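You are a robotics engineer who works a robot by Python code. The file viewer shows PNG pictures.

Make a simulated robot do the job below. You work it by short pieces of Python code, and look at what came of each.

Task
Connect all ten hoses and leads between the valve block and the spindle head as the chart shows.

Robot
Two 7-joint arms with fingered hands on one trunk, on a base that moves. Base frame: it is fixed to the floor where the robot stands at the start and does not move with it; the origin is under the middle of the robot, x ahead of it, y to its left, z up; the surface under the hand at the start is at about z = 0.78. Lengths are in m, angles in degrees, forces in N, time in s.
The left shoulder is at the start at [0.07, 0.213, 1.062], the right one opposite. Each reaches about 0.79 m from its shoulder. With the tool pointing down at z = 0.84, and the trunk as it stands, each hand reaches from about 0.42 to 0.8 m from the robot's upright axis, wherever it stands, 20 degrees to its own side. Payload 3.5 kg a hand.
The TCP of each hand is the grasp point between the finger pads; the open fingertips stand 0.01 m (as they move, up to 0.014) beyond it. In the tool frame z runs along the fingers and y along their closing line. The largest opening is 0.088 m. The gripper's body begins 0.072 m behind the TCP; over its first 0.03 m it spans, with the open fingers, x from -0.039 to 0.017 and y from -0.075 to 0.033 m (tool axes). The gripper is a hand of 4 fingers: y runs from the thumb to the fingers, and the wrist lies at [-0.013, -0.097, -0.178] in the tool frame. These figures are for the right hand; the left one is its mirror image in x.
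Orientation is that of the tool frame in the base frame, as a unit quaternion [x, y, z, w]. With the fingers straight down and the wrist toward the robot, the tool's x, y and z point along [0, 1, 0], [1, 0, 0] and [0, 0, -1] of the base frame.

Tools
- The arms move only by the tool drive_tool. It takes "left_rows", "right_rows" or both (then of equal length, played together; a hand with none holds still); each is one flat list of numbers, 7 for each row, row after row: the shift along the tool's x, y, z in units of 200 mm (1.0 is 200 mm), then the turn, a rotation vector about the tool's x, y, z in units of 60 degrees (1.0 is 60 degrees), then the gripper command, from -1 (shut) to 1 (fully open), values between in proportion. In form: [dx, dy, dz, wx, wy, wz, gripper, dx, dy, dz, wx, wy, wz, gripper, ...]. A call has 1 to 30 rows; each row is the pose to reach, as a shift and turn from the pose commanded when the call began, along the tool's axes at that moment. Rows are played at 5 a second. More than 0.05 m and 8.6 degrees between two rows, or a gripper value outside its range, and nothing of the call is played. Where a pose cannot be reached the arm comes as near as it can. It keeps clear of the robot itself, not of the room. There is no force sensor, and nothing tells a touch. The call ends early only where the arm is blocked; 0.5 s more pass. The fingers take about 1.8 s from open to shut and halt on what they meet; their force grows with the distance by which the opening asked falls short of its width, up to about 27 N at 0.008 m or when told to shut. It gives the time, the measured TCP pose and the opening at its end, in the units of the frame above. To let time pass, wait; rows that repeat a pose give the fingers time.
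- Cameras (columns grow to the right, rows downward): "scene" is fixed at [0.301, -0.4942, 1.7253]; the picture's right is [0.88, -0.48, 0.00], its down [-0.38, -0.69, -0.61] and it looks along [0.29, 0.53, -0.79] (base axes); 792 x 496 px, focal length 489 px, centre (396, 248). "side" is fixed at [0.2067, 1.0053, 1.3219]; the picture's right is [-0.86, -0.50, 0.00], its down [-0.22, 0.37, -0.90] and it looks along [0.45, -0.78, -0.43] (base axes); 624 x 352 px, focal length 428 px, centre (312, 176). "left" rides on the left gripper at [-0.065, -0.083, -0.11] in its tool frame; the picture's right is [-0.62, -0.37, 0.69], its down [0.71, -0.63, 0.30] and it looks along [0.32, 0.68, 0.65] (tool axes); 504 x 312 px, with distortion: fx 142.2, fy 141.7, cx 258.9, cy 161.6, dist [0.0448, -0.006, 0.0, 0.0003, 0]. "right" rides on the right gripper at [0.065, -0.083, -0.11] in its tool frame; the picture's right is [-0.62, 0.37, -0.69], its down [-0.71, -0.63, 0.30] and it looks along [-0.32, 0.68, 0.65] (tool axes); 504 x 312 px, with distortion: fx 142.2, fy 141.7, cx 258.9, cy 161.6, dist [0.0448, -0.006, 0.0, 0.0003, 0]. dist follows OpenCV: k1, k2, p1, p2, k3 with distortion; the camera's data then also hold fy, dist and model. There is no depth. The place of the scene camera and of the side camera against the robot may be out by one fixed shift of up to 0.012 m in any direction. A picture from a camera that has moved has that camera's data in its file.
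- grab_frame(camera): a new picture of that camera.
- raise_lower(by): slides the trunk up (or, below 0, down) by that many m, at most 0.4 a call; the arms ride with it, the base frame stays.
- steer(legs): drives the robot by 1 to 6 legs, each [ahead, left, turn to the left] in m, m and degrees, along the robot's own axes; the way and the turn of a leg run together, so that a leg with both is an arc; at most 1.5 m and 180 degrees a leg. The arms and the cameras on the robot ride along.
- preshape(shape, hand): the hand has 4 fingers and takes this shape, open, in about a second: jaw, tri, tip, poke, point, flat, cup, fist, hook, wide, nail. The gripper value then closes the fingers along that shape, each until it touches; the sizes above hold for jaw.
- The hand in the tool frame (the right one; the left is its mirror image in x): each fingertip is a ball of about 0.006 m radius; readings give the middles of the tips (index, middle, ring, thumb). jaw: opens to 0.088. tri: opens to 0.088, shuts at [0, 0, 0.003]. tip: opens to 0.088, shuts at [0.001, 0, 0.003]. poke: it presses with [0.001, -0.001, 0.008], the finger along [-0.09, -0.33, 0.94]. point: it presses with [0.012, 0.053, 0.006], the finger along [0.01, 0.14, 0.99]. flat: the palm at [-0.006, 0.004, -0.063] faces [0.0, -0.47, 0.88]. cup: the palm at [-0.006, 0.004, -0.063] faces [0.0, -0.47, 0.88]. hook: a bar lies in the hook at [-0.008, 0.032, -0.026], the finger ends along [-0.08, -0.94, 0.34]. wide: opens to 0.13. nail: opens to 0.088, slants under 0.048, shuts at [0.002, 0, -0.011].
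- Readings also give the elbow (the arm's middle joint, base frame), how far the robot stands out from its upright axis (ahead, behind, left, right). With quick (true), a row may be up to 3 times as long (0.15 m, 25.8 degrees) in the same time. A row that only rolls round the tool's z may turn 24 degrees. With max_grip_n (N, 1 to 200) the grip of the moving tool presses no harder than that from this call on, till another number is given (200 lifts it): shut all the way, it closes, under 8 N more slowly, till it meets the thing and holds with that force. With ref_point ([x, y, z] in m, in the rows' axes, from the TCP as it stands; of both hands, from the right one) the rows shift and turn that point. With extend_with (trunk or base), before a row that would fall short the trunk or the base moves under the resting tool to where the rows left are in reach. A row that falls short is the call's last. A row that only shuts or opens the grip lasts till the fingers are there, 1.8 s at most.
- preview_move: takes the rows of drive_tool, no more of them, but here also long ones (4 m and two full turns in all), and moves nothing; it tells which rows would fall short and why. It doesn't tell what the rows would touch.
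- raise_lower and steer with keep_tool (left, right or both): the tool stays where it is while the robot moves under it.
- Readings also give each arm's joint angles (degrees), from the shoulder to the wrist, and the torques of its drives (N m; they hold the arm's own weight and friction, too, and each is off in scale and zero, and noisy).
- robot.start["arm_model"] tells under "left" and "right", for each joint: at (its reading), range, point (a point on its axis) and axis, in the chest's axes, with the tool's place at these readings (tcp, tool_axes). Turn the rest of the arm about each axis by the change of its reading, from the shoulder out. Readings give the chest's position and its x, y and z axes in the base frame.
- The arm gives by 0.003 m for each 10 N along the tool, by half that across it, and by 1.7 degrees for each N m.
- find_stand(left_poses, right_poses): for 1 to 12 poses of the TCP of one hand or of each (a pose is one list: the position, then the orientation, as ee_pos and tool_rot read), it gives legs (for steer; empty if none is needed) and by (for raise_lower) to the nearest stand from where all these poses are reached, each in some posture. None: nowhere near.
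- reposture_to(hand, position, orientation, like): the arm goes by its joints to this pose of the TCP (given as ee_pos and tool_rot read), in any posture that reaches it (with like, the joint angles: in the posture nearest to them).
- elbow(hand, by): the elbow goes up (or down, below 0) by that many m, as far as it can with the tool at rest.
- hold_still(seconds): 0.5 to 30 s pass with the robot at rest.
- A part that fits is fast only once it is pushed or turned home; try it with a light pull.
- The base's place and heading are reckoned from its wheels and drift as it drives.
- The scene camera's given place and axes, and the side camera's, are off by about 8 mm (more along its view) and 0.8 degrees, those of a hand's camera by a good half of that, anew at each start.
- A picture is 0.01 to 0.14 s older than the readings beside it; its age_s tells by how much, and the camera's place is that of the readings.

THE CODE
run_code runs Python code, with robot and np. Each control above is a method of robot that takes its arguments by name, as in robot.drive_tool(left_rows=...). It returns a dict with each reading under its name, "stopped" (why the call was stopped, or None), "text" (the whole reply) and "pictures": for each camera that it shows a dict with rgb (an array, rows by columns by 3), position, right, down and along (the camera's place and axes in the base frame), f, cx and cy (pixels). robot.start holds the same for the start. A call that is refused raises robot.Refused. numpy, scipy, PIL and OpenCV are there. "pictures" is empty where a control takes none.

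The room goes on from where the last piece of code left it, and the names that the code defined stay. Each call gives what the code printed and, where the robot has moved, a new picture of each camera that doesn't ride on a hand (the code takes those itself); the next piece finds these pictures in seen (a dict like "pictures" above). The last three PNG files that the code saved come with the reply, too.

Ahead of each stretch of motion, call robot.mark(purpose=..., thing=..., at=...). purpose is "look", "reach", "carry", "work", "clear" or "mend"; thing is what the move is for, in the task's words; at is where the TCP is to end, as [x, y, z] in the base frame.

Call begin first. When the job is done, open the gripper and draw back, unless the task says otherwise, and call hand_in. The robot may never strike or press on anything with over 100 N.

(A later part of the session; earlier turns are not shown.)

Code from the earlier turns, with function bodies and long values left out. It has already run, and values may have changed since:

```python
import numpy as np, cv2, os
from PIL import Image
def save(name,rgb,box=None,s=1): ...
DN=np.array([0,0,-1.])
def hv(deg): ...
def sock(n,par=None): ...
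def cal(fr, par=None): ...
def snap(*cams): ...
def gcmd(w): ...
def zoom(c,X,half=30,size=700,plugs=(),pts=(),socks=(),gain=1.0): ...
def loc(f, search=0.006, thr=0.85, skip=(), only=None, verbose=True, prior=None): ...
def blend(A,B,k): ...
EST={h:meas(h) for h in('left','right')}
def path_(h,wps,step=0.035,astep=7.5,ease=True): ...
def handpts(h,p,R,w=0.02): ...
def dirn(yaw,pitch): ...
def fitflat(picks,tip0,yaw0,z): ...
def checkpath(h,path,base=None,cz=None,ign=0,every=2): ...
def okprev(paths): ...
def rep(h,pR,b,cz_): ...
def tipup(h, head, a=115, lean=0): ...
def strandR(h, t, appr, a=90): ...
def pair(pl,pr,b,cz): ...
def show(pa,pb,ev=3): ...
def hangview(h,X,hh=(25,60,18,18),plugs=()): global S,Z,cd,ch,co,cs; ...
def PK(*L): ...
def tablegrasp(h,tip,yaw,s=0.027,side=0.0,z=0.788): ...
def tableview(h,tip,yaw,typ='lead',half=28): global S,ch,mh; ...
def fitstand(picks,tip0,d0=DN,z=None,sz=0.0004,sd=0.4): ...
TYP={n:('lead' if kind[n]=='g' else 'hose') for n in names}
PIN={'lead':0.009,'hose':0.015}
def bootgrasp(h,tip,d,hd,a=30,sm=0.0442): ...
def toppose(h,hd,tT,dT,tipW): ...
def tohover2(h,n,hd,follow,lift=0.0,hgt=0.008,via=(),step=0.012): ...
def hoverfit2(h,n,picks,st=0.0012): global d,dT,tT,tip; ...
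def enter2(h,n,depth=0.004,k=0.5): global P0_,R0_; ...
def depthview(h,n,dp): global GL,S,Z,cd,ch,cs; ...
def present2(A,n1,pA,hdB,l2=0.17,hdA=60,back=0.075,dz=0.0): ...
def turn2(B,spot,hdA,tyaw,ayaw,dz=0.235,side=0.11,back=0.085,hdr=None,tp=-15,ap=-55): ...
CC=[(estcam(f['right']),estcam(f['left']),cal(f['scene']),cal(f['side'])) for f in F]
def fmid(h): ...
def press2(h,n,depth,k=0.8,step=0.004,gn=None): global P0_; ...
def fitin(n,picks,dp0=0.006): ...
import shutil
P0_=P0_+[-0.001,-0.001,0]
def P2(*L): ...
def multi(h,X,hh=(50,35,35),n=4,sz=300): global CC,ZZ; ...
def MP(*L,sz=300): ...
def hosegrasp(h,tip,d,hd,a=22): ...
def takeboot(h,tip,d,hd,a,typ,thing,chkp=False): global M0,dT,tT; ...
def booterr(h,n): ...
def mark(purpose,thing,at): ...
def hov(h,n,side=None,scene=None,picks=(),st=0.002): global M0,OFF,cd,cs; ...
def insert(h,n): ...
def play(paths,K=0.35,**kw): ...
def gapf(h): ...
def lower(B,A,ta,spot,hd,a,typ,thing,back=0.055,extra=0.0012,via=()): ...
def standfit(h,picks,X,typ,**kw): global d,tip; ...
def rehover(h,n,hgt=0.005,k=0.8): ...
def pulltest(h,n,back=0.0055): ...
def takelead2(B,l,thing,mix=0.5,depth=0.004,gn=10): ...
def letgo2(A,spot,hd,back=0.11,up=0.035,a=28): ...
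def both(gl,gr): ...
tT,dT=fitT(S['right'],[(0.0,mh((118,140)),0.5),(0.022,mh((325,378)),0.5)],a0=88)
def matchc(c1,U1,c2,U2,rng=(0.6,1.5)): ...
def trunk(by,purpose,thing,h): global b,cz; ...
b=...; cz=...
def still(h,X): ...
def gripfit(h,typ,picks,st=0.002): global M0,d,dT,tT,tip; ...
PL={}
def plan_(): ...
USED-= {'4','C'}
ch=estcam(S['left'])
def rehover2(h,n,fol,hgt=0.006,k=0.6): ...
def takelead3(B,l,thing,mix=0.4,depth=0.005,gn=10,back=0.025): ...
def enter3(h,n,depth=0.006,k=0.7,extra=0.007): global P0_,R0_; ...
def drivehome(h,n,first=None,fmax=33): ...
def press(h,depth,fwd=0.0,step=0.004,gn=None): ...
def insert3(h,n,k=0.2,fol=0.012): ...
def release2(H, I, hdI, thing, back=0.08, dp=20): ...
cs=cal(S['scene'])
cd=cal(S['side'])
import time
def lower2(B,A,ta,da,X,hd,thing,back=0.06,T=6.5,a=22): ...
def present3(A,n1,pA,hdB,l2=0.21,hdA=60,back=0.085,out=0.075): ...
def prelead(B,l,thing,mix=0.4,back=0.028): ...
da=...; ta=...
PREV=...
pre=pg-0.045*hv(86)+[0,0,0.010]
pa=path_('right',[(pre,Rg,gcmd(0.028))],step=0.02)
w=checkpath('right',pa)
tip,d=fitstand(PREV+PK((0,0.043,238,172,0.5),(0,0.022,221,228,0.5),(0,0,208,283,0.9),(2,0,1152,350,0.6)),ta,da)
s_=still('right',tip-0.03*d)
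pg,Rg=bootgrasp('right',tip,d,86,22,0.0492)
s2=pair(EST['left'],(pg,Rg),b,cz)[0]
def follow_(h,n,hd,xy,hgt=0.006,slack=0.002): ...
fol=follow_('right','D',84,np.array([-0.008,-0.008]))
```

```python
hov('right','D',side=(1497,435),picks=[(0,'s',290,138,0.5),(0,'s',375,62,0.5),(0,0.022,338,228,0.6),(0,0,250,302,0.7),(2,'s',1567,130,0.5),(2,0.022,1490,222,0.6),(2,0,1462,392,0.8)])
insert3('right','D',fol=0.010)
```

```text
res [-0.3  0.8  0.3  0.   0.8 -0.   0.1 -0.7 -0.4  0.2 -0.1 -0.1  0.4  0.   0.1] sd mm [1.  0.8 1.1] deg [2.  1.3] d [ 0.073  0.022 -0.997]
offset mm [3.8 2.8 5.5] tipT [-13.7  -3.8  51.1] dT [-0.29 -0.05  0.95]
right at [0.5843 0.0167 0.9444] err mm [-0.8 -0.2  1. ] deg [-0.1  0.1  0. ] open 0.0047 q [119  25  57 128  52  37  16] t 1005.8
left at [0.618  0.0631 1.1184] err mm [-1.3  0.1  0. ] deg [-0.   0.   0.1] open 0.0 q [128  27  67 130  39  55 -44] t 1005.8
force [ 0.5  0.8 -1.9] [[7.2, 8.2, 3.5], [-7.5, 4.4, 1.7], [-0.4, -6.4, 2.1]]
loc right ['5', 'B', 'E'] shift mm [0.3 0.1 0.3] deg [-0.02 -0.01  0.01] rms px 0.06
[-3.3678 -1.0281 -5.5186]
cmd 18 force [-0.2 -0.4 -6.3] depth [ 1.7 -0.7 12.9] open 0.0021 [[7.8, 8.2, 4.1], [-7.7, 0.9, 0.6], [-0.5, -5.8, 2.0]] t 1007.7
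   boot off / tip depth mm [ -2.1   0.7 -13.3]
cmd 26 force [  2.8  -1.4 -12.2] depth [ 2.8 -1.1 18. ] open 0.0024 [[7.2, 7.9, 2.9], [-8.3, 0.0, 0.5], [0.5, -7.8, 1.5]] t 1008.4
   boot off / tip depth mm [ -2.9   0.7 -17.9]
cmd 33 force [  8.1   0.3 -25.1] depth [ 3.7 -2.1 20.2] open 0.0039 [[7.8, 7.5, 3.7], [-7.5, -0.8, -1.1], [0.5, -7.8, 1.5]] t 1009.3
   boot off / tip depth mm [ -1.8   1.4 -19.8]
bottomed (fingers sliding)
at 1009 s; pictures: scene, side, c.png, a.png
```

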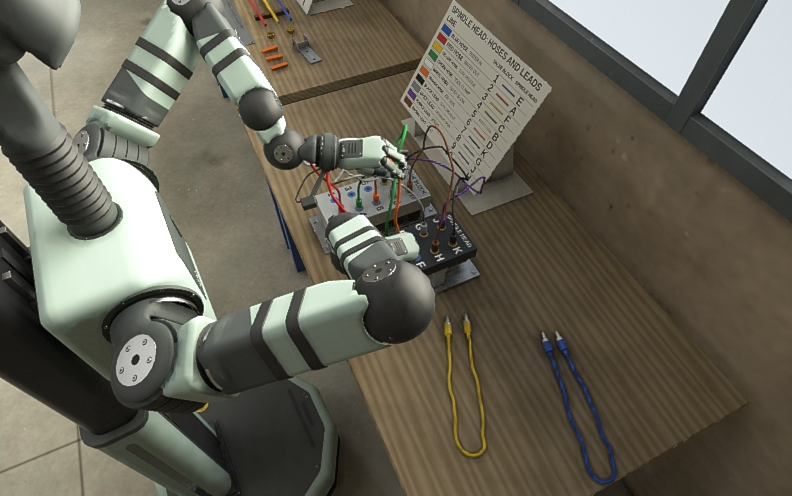

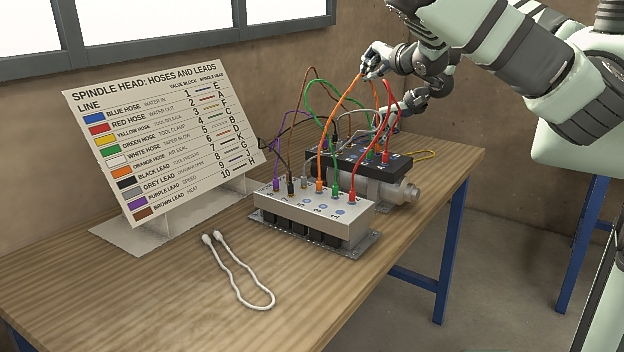

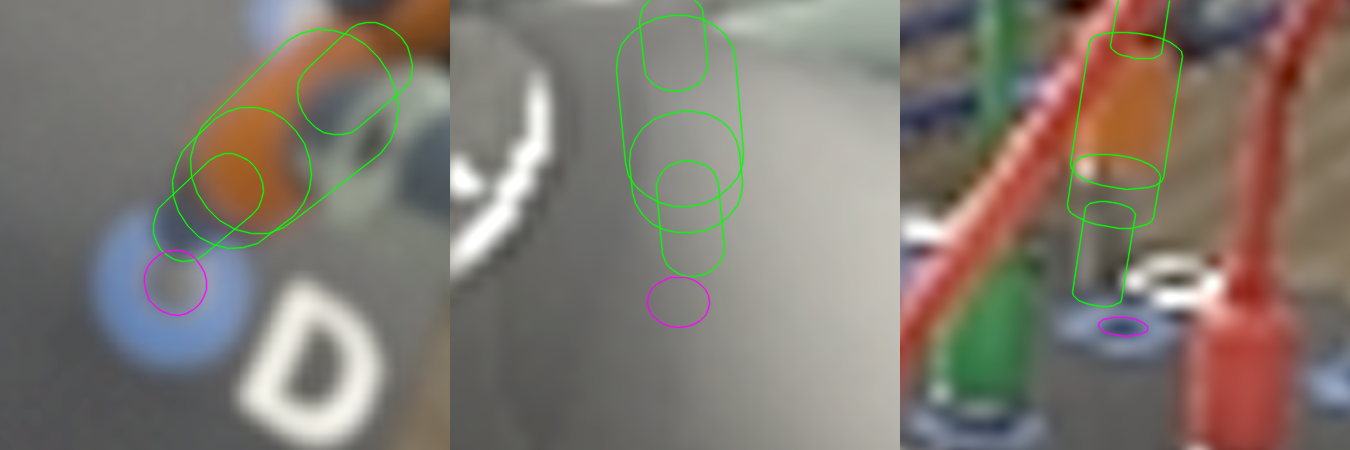

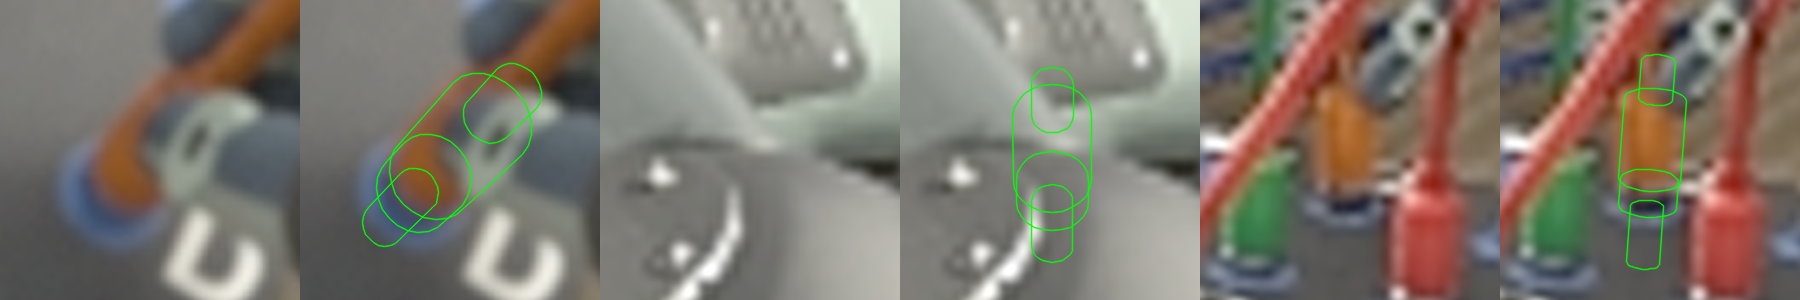

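```python
def cmpv(ns,cam='side',half=11,sz=440,n=6):
    F=[snap(cam)[cam] for i in range(n)]; c=cal(F[0]); c['rgb']=np.mean([f['rgb'] for f in F],0).astype(np.uint8)
    save('a.png',np.vstack([np.hstack([zoom(c,sock(k)+[0,0,0.014],half,sz,gain=1.5,plugs=pl(k))[0] for k in ns]) for pl in (lambda k:(),lambda k:[(sock(k)-[0,0,PIN[TYP[k]]],DN,TYP[k])])]))
cmpv(['D','C','A','6'])
```

```text
at 1009 s; pictures: a.png
```

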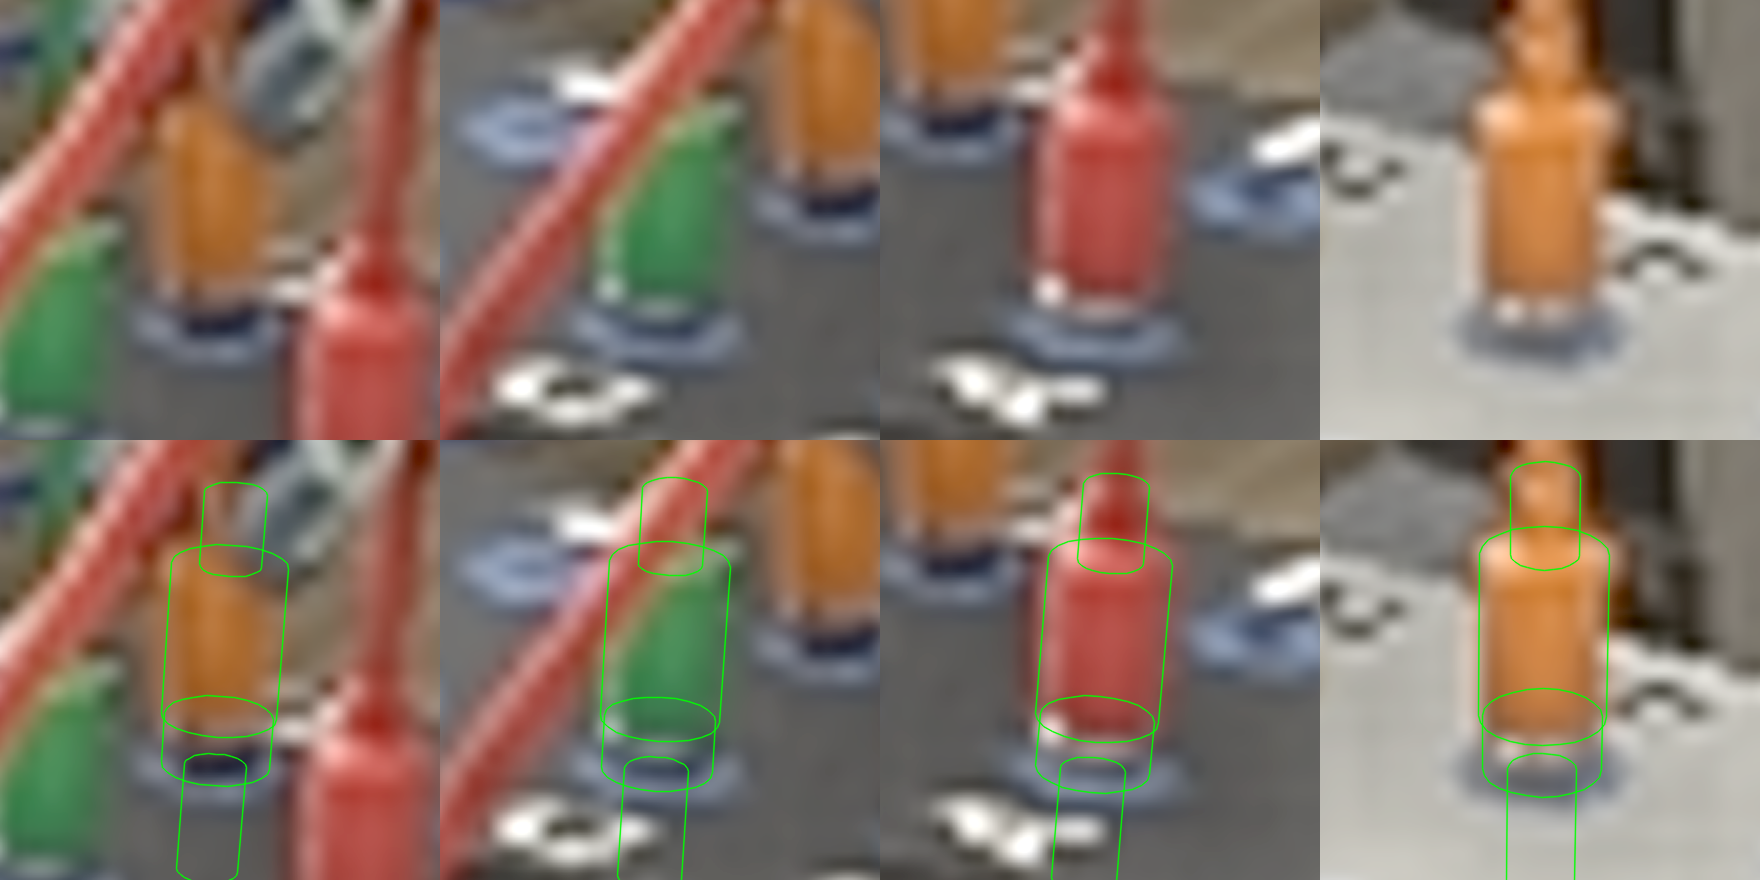

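```python
pulltest('right','D',back=0.008); shutil.copy('a.png','c.png'); cmpv(['D','C','A','6'])
```

```text
cmd 11 force [ 1.1 -2.3  8. ] depth [ 1.6 -1.4 13.8] open 0.002 [[7.0, 4.6, 3.1], [-7.8, 1.8, 2.0], [-0.4, -9.2, 2.8]] t 1010.4
[ -0.3166   0.5502 -14.9254]
at 1010 s; pictures: scene, side, c.png, a.png
```

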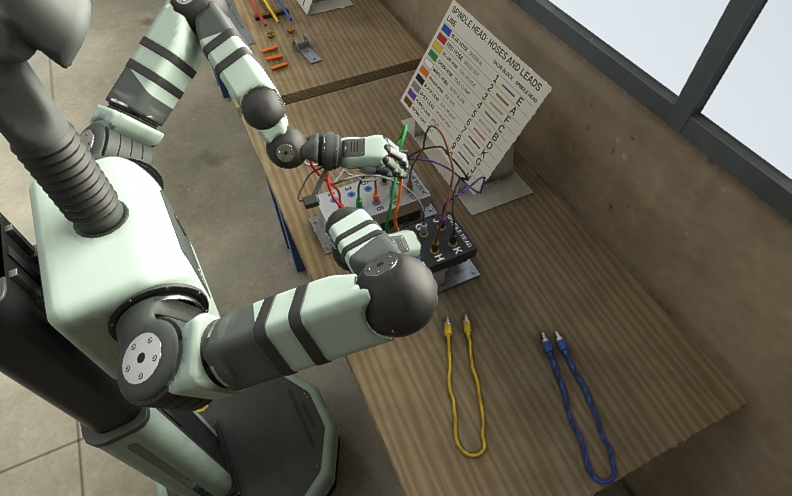

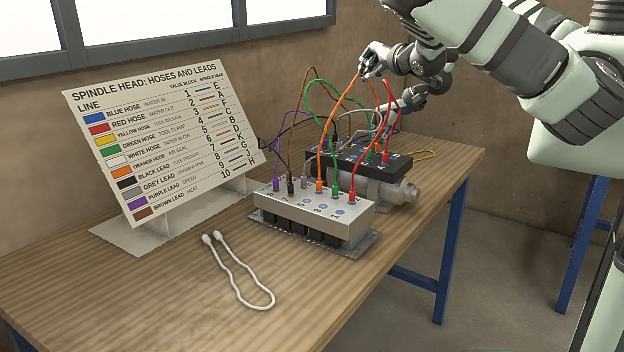

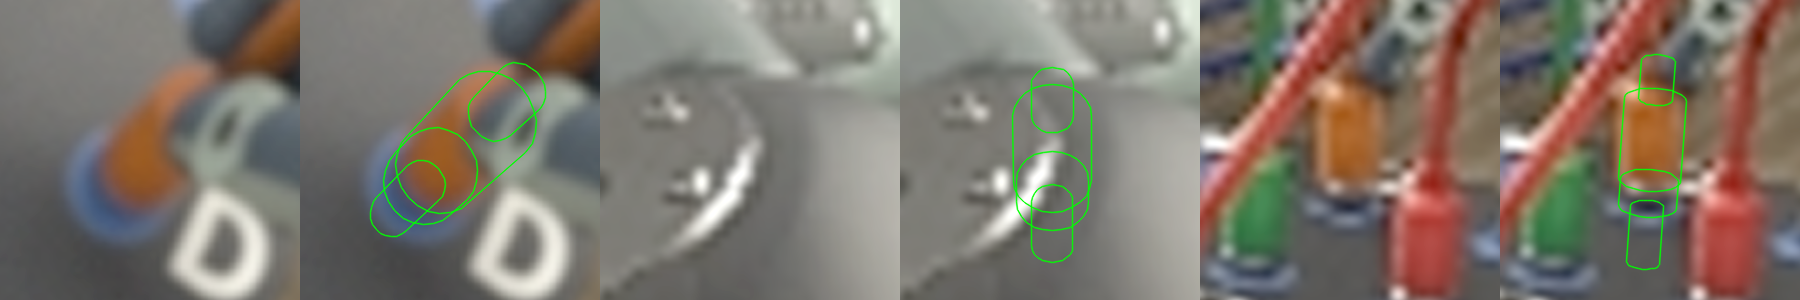

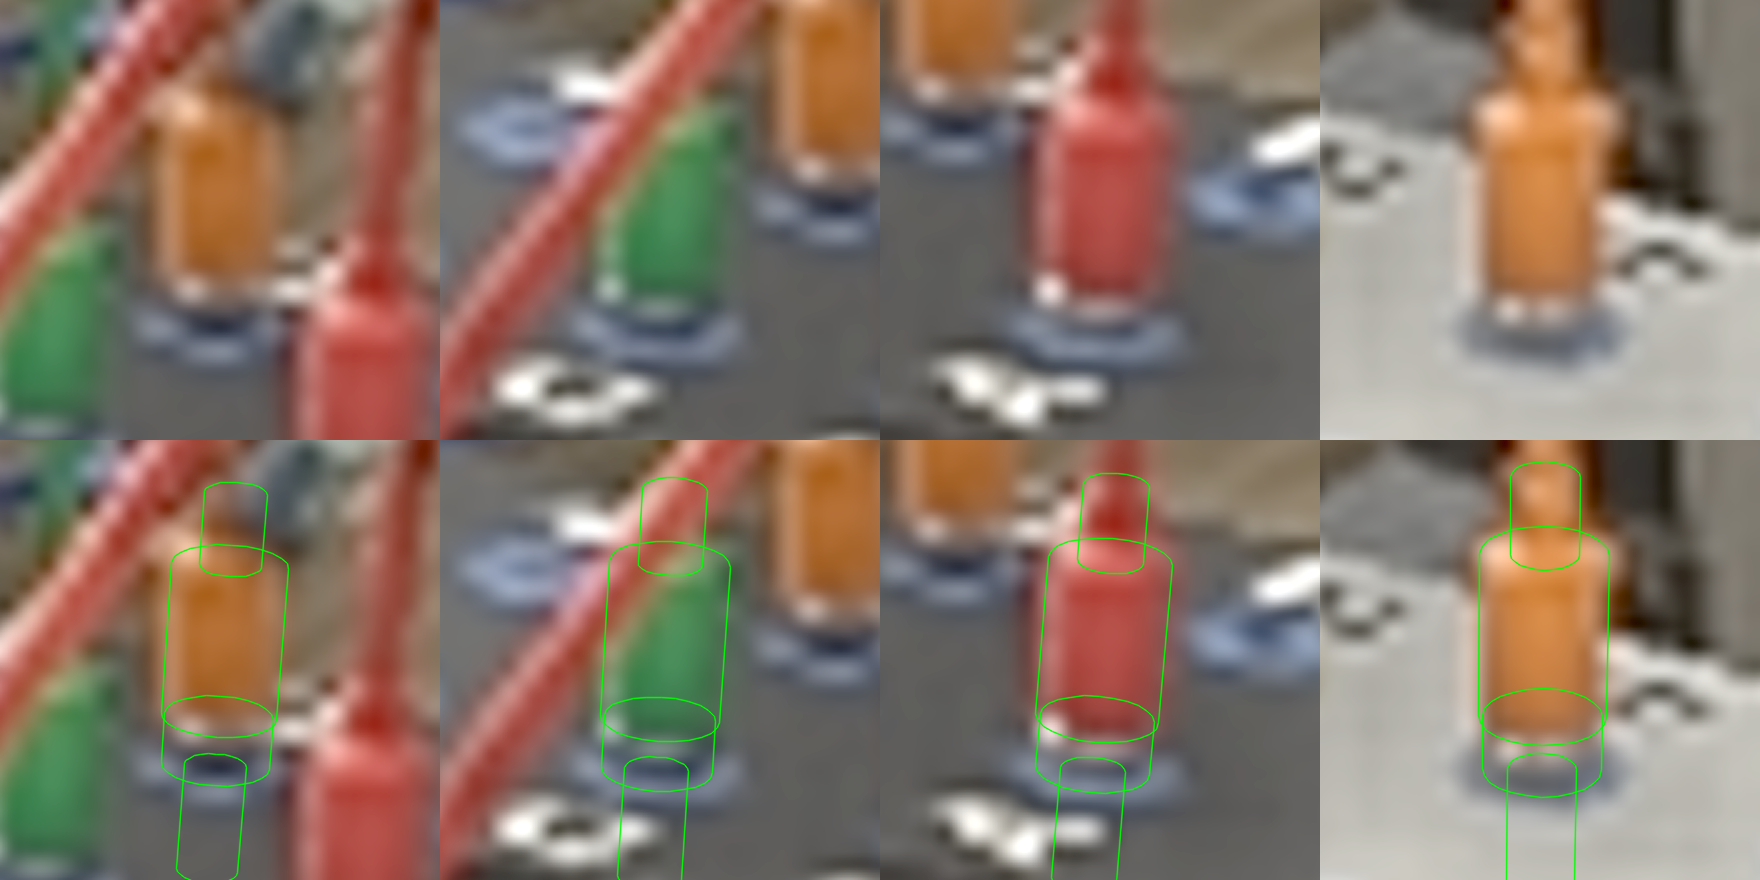

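```python
P0_=P0_+np.array([-0.0025,0.001,0]); mark('work','plug into socket D',P0_-[0,0,0.015])
press('right',0.0165,step=0.005); cmpv(['D','C'],sz=440); im1=np.array(Image.open('a.png'))
press('right',0.033,step=0.005); cmpv(['D','C'],sz=440); im2=np.array(Image.open('a.png')); save('a.png',np.hstack([im1,im2]))
```

```text
cmd 16 force [ 0.1 -0.4 -2.7] depth [ 2.1  0.2 13.2] open 0.0003 [[7.7, 6.8, 4.5], [-6.6, 4.0, 3.6], [-0.2, -7.2, 2.1]] t 1011.3
cmd 33 force [  3.4   3.  -29.1] depth [ 0.5 -0.6 16.5] open 0.002 [[6.8, 7.1, 3.2], [-6.8, 3.5, 0.7], [0.5, -8.4, 1.7]] t 1012.4
at 1012 s; pictures: scene, side, a.png
```

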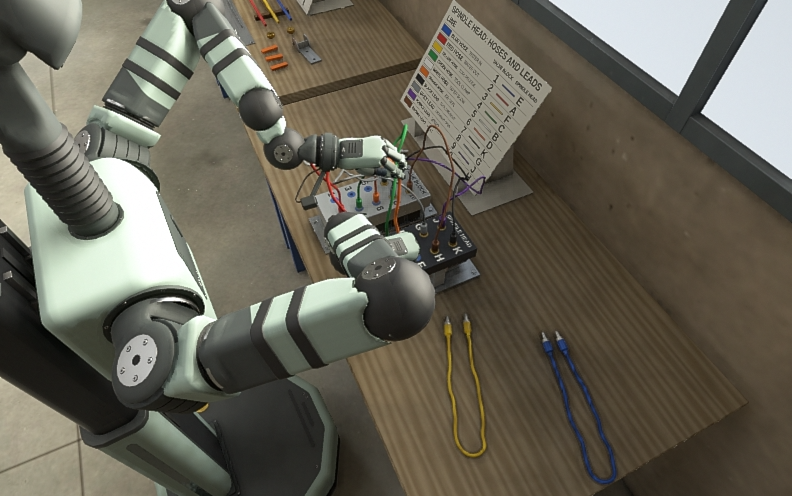

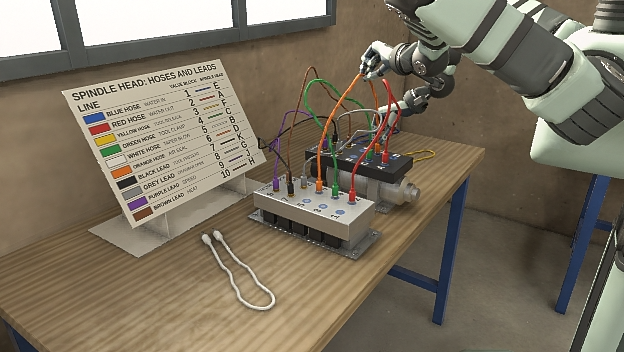

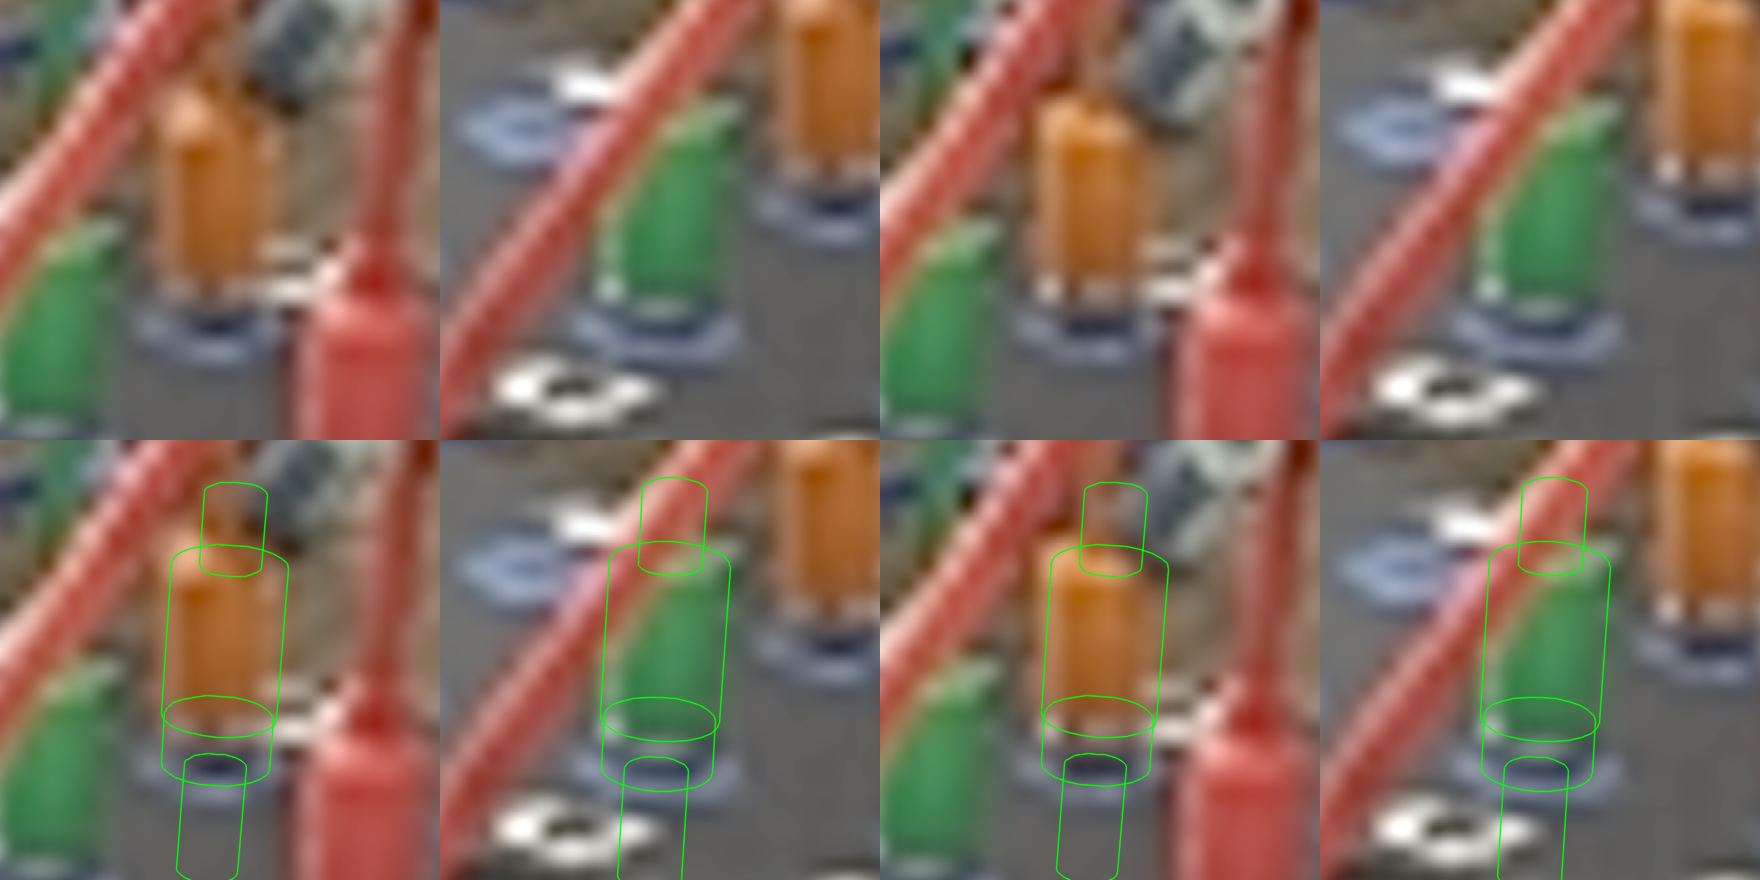

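```python
pulltest('right','D',back=0.0045); shutil.copy('a.png','c.png'); USED.add('D')
release2('left','right',84,'orange hose, plugged in 6 and D'); shutil.copy('a.png','b.png'); cmpv(['D','C','A','6'])
```

```text
cmd 11 force [-0.3 -0.8  3.2] depth [ 0.1 -0.2  9.3] open 0.0 [[6.8, 7.1, 3.2], [-7.3, 4.2, 3.4], [-0.6, -9.0, 2.8]] t 1014.2
[  0.016    0.2268 -10.6323]
0 [0.614 0.064 1.113] [0.589 0.012 0.941] d 0.182 L m13 e0.000 R m17 e0.000 gap 0.027 cam/cam
3 [0.582 0.069 1.147] [ 0.585 -0.026  0.956] d 0.214 L m14 e0.000 R m13 e0.000 gap 0.093 th1/cam
6 [0.562 0.073 1.178] [ 0.584 -0.032  0.958] d 0.245 L m17 e0.000 R m12 e0.000 gap 0.106 th/cam
0.0505 0.0236
left at [0.5617 0.0727 1.178 ] err mm [-0.2 -0.1 -0.2] deg [ 0.1  0.1 -0.1] open 0.0505 q [144  29  78 127  56  13 -27] t 1017.9
right at [ 0.5832 -0.0319  0.9596] err mm [-0.9  0.3  1.2] deg [-0.   0.1  0.1] open 0.0236 q [122  38  55 132  48  35   5] t 1017.9
[[-0.008, 0.0322, 0.0033], [0.0066, 0.0318, 0.0033], [0.0202, -0.0059, -0.0464], [-0.0002, -0.0332, 0.002]]
at 1018 s; pictures: scene, side, c.png, b.png, a.png
```

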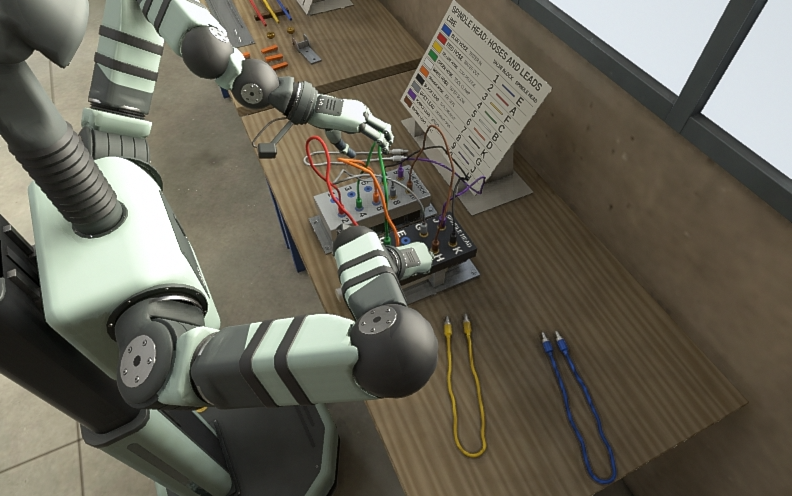

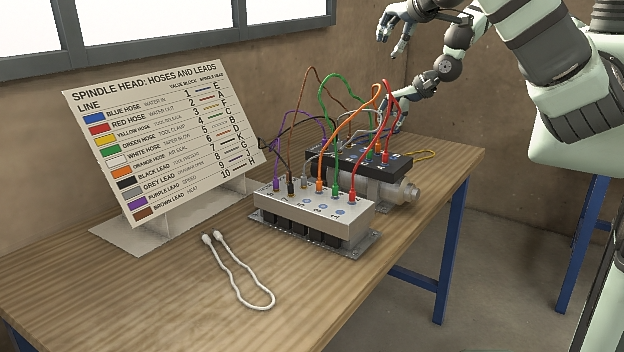

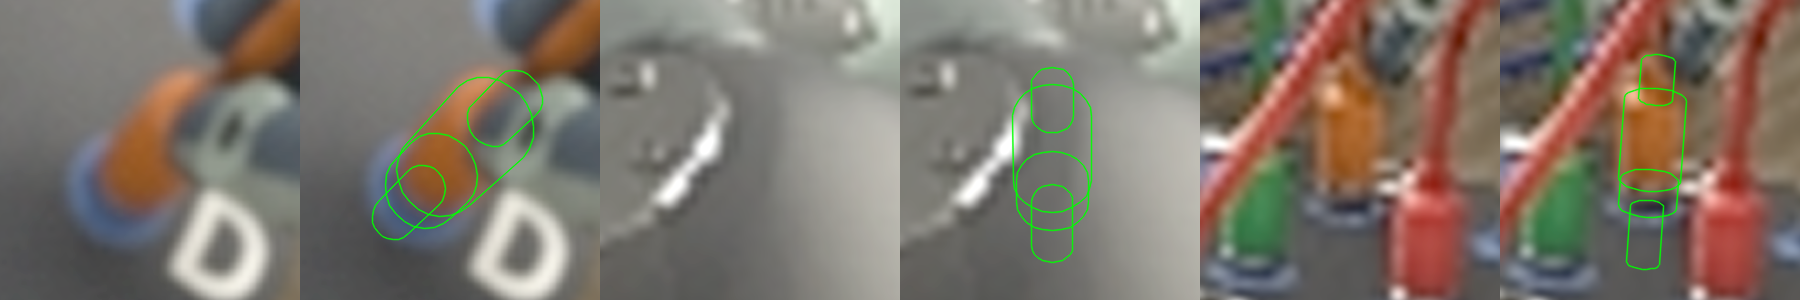

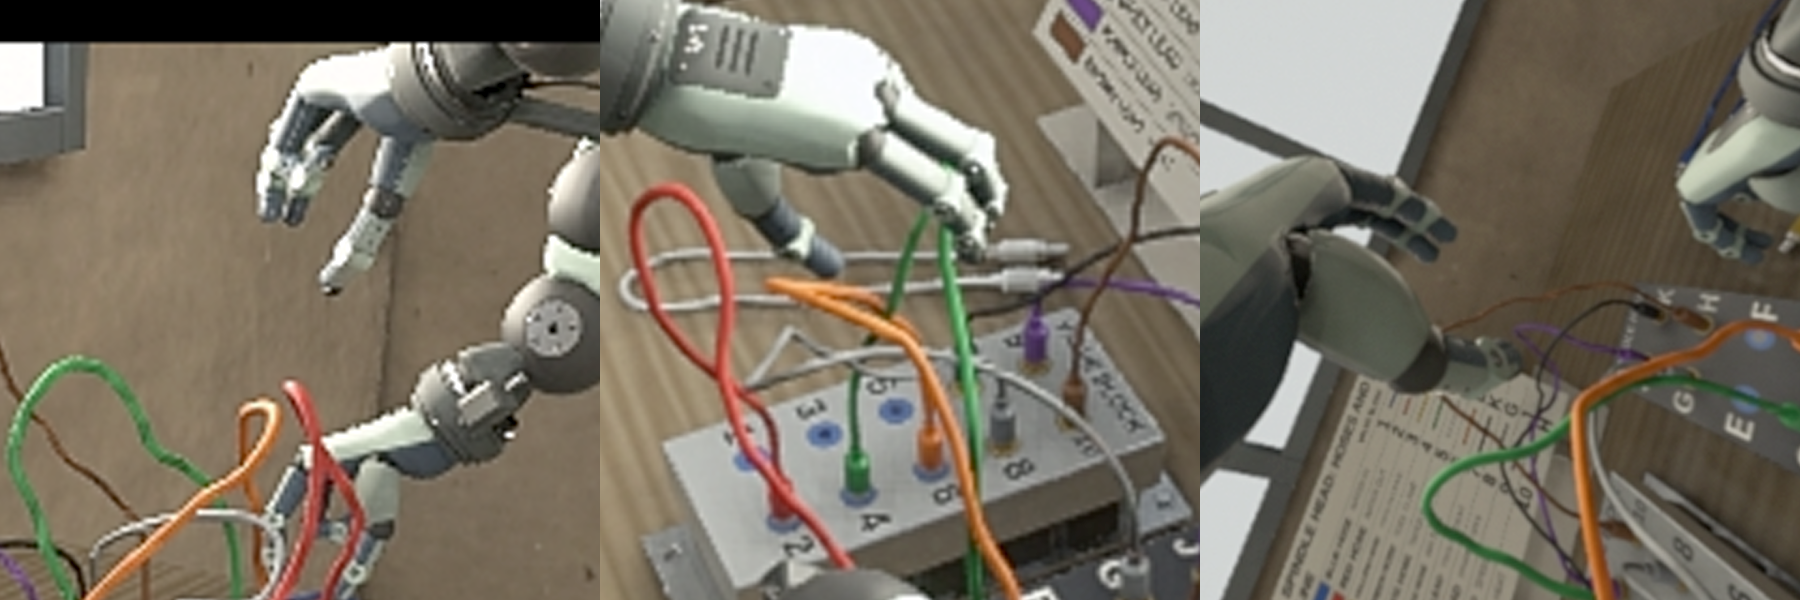

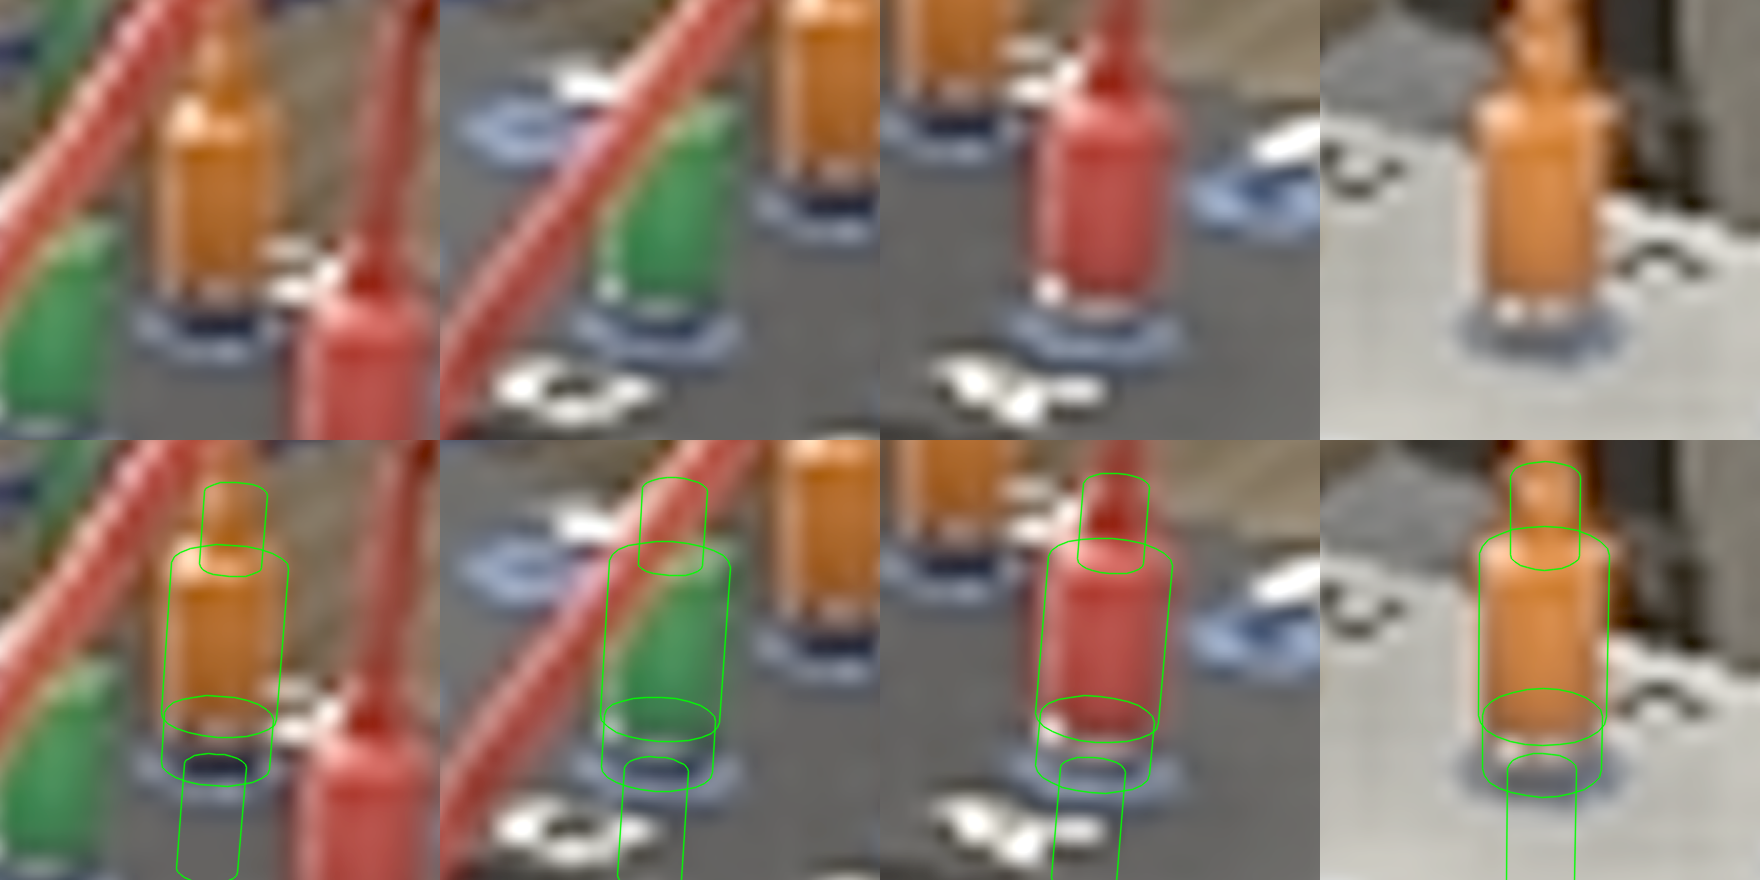

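```python
def cmph(h,ns,half=22,sz=440,n=4):
    F=[snap(h)[h] for i in range(n)]; c=cal(loc(F[0],prior=EST[h],thr=0.8)); c['rgb']=np.mean([f['rgb'] for f in F],0).astype(np.uint8)
    save('a.png',np.vstack([np.hstack([zoom(c,sock(k)+[0,0,0.014],half,sz,gain=1.5,plugs=pl(k))[0] for k in ns]) for pl in (lambda k:(),lambda k:[(sock(k)-[0,0,PIN[TYP[k]]],DN,TYP[k])])]))
cmph('right',['D','C','A'],half=26,sz=520)
```

```text
loc right ['5', 'B', 'E'] shift mm [ 0.2  0.2 -0.1] deg [-0.02 -0.02 -0.12] rms px 0.06
at 1018 s; pictures: a.png
```

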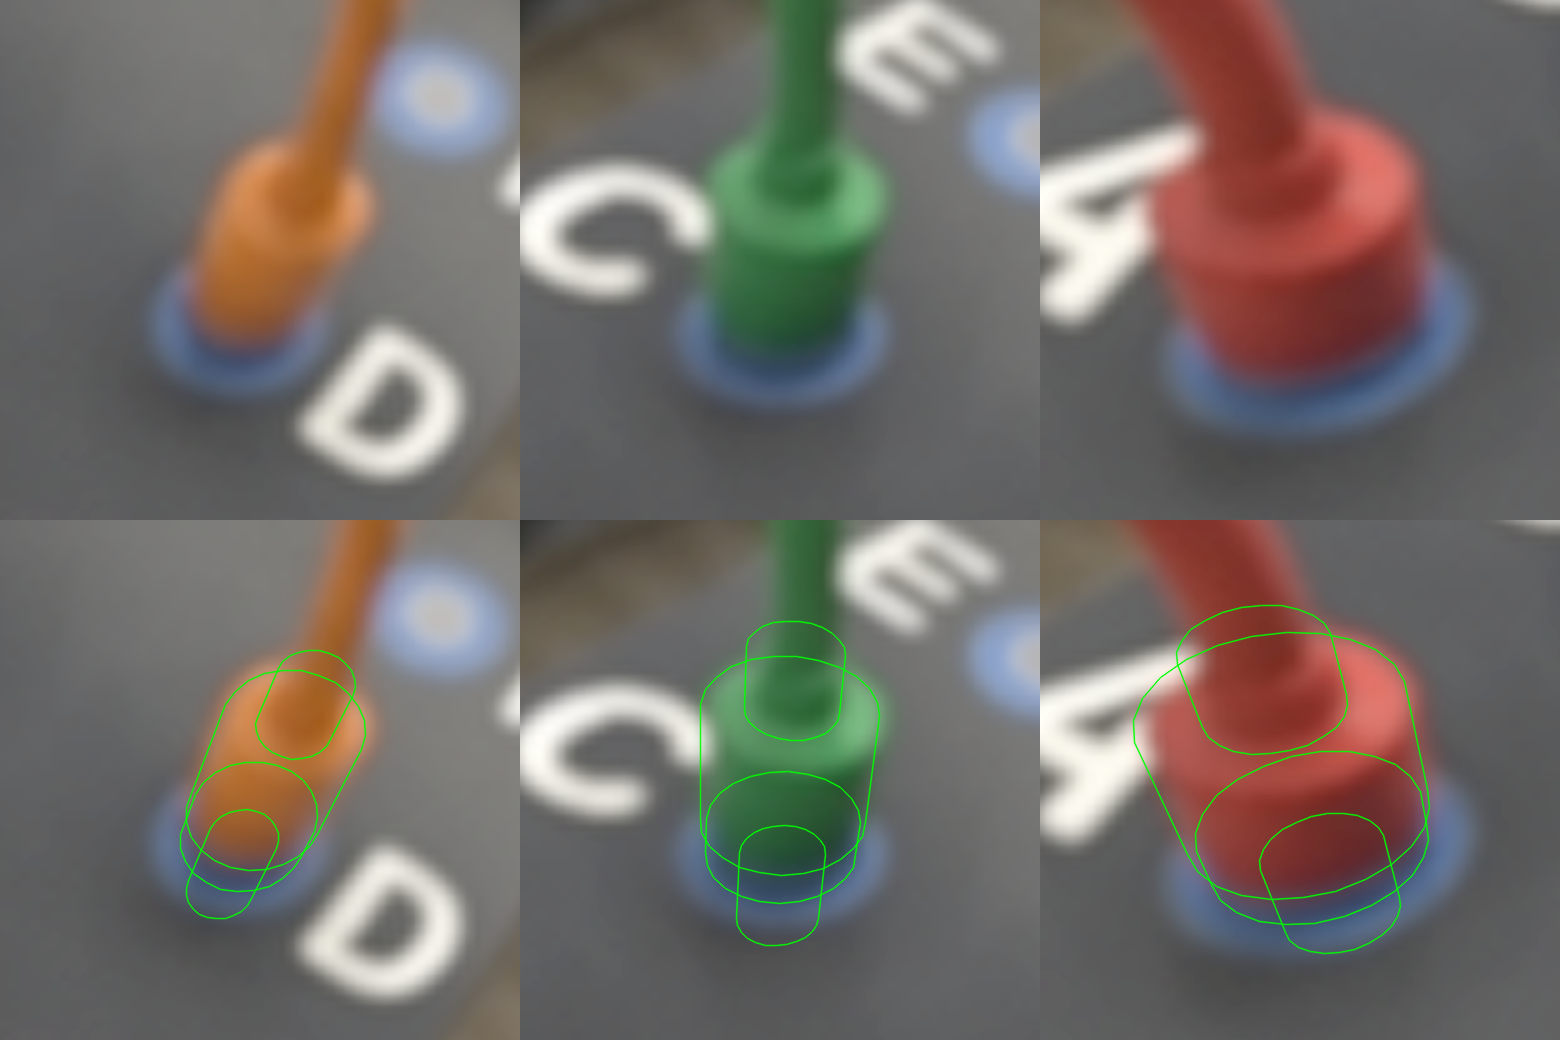

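```python
F=[snap('scene')['scene'] for i in range(5)]; cs=cal(F[0]); cs['rgb']=np.mean([f['rgb'] for f in F],0).astype(np.uint8)
z2=zoom(cs,np.array([0.815,-0.245,0.79]),25,700,gain=1.5); z1=zoom(cs,np.array([0.78,-0.33,0.79]),100,700,gain=1.3); save('a.png',np.hstack([z1[0],z2[0]]))
for dz_ in (0,0.05,0.1):
    c_=cz+dz_; print('dz',dz_)
    print(' ins',[(n,hd,rep(h,bootgrasp(h,sock(n)-[0,0,0.015],DN,hd,22,0.0492),b,c_)) for h,n,hd in [('left','1',-85),('left','3',-88),('left','5',-88),('right','E',90),('right','E',98),('right','F',88),('right','B',80)]])
    print(' top',[rep('right',(np.array(P_),tipup('right',76,92)),b,c_).split()[0] for P_ in [(0.6,0.1,1.68),(0.58,0.2,1.68),(0.57,0.28,1.66),(0.56,0.28,1.40)]])
    print(' pick',[rep('right',tablegrasp('right',np.array(t_),y_,0.0325,0,0.7862),b,c_).split()[0] for t_,y_ in [((0.835,-0.23,0.79),72),((0.69,-0.1,0.79),61)]])
    print(' hold',[rep('left',(np.array(P_),strandR('left',dirn(-120,-20),dirn(-45,-50))),b,c_).split()[0] for P_ in [(0.65,0.11,1.14),(0.65,0.07,1.13)]],rep('right',(np.array([0.61,-0.03,1.126]),tipup('right',72,92)),b,c_).split()[0])
```

```text
dz 0
 ins [('1', -85, 'm14 0.038 idx/2'), ('3', -88, 'm25 0.037 idx/4'), ('5', -88, 'm35 -0.004 idx2/7'), ('E', 90, 'm34 -0.007 idx2/G'), ('E', 98, 'm35 -0.004 idx2/G'), ('F', 88, 'm29 -0.007 idx2/H'), ('B', 80, 'm9 -0.004 idx2/D')]
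 top ['m12', 'X', 'X', 'm29']
 pick ['m9', 'm31']
 hold ['m17', 'm20'] m11
dz 0.05
 ins [('1', -85, 'm19 0.038 idx/2'), ('3', -88, 'm29 0.037 idx/4'), ('5', -88, 'm39 -0.004 idx2/7'), ('E', 90, 'm35 -0.007 idx2/G'), ('E', 98, 'm36 -0.004 idx2/G'), ('F', 88, 'm32 -0.007 idx2/H'), ('B', 80, 'm13 -0.004 idx2/D')]
 top ['m10', 'm9', 'm7', 'm29']
 pick ['X', 'm31']
 hold ['m16', 'm19'] m14
dz 0.1
 ins [('1', -85, 'm25 0.038 idx/2'), ('3', -88, 'm35 0.037 idx/4'), ('5', -88, 'm44 -0.004 idx2/7'), ('E', 90, 'm34 -0.007 idx2/G'), ('E', 98, 'm35 -0.004 idx2/G'), ('F', 88, 'm36 -0.007 idx2/H'), ('B', 80, 'm18 -0.004 idx2/D')]
 top ['m17', 'm16', 'm16', 'm29']
 pick ['X', 'm29']
 hold ['m17', 'm21'] m19
at 1018 s; pictures: a.png
```

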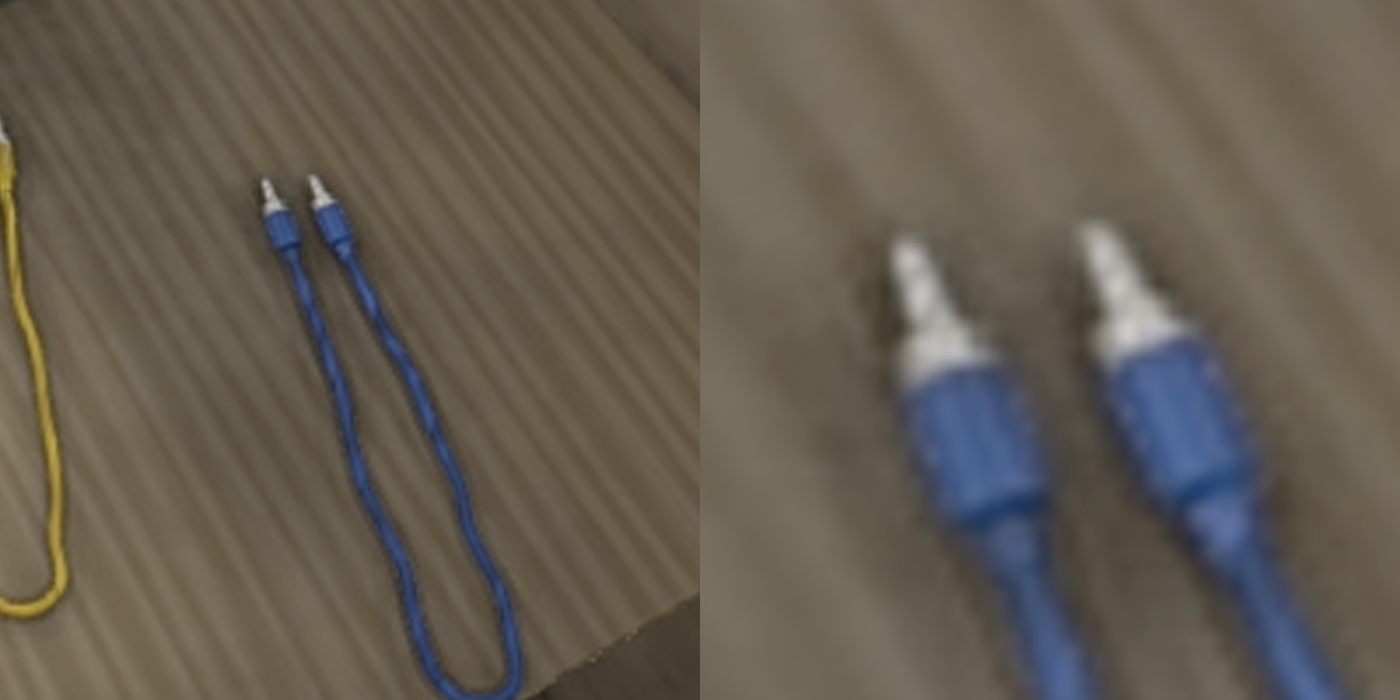

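```python
for nm,L_,g_ in [('B1',[(0,905,238),(0.022,952,380),(0.043,998,508)],(0.808,-0.22)),('B2',[(0,1097,228),(0.022,1152,357),(0.043,1206,480)],(0.835,-0.23))]:
    PL[nm]=fitflat(P2(*[(1,s,x,y,0.5) for s,x,y in L_]),np.r_[g_,0.7885],72,0.7885)
c1=PL['B1'][0]-0.0325*hv(PL['B1'][1]); c2=PL['B2'][0]-0.0325*hv(PL['B2'][1]); print((c2-c1)@hv(PL['B2'][1]-90),(c2-c1)@hv(PL['B2'][1]))
for nm in ('B1','B2'): print(nm,rep('right',tablegrasp('right',*PL[nm],0.0325,0,0.7862),b,cz))
```

```text
flat [ 0.8079 -0.22   68.421 ] [ 0.1  1.1 -0.  -0.5 -0.1 -0.6]
flat [ 0.8353 -0.2317 71.2056] [-0.  -0.2  0.  -0.2  0.   0.3]
0.03133842915057524 -0.0023605484539581073
B1 m33 0.030 th2/table
B2 m9 0.030 th2/table
at 1018 s; pictures: none, as the robot has not moved
```

```python
tipB,yawB=PL['B1']; pg,Rg=tablegrasp('right',tipB,yawB,0.058,0,0.7862); hov_=pg+[0,0,0.045]
p,R=EST['right']
pr=path_('right',[(p-0.045*hv(84)+[0.01,0,0.012],R,None),(np.array([0.71,-0.22,0.93]),blend((p,R),(p,Rg),0.65)[1],None),(hov_,Rg,gcmd(0.02))],step=0.033,astep=7.5)
p,R=EST['left']; pw,Rw=bootgrasp('left',sock('1'),DN,-82,22,0.0492); pw=pw-0.15*hv(-82)+[0,0,0.02]
pl=path_('left',[(np.array([0.575,0.17,1.215]),None,None),(np.array([0.58,0.34,1.19]),blend((p,R),(p,Rw),0.4)[1],None),(np.array([0.555,0.425,1.05]),blend((p,R),(p,Rw),0.85)[1],None),(pw,Rw,gcmd(0.028))],step=0.033,astep=7.5)
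P={'left':pl,'right':pr}; w=min(checkpath('right',pr),checkpath('left',pl)); print([handpts('left',*x[:2])[0][-1].round(2).tolist() for x in pl[::2]]); show(pl,pr,5)
if w>0.005 and okprev(P):
    mark('reach','blue hose plug',hov_); play(P); tableview('right',tipB,yawB,'hose',half=36)
```

```text
right rows 14 min margin 13 ikerr 0.000 closest 0.040 ('idx', 'table', 13)
left rows 19 min margin 13 ikerr 0.000 closest 0.123 ('th', 'valve', 18)
[[0.41, 0.09, 1.24], [0.42, 0.15, 1.26], [0.42, 0.2, 1.28], [0.43, 0.26, 1.28], [0.44, 0.31, 1.28], [0.45, 0.35, 1.26], [0.45, 0.38, 1.22], [0.45, 0.39, 1.17], [0.45, 0.4, 1.11], [0.45, 0.4, 1.07]]
0 [0.564 0.084 1.185] [ 0.584 -0.044  0.963] d 0.257 L m17 e0.000 R m12 e0.000 gap 0.123 th/cam
5 [0.578 0.233 1.211] [ 0.651 -0.168  0.955] d 0.481 L m20 e0.000 R m28 e0.000 gap 0.322 idx/cam
10 [0.575 0.38  1.156] [ 0.753 -0.254  0.886] d 0.711 L m13 e0.000 R m38 e0.000 gap 0.501 cam/elbow
15 [0.549 0.429 1.006] [ 0.787 -0.274  0.831] d 0.762 L m22 e0.000 R m35 e0.000 gap 0.533 cam/elbow
18 [0.541 0.432 0.935] [ 0.787 -0.274  0.831] d 0.755 L m24 e0.000 R m35 e0.000 gap 0.546 cam/elbow
left at [0.541  0.433  0.9362] err mm [-0.   0.9  1. ] deg [-0.2  0.  -0.1] open 0.0287 q [135 100  49 120  54   6 -55] t 1022.2
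right at [ 0.7868 -0.2726  0.8333] err mm [0.3 1.3 2.1] deg [ 0.1 -0.1  0.1] open 0.0215 q [ 96  28  43  54  34   2 -31] t 1022.2
at 1022 s; pictures: scene, side, a.png
```

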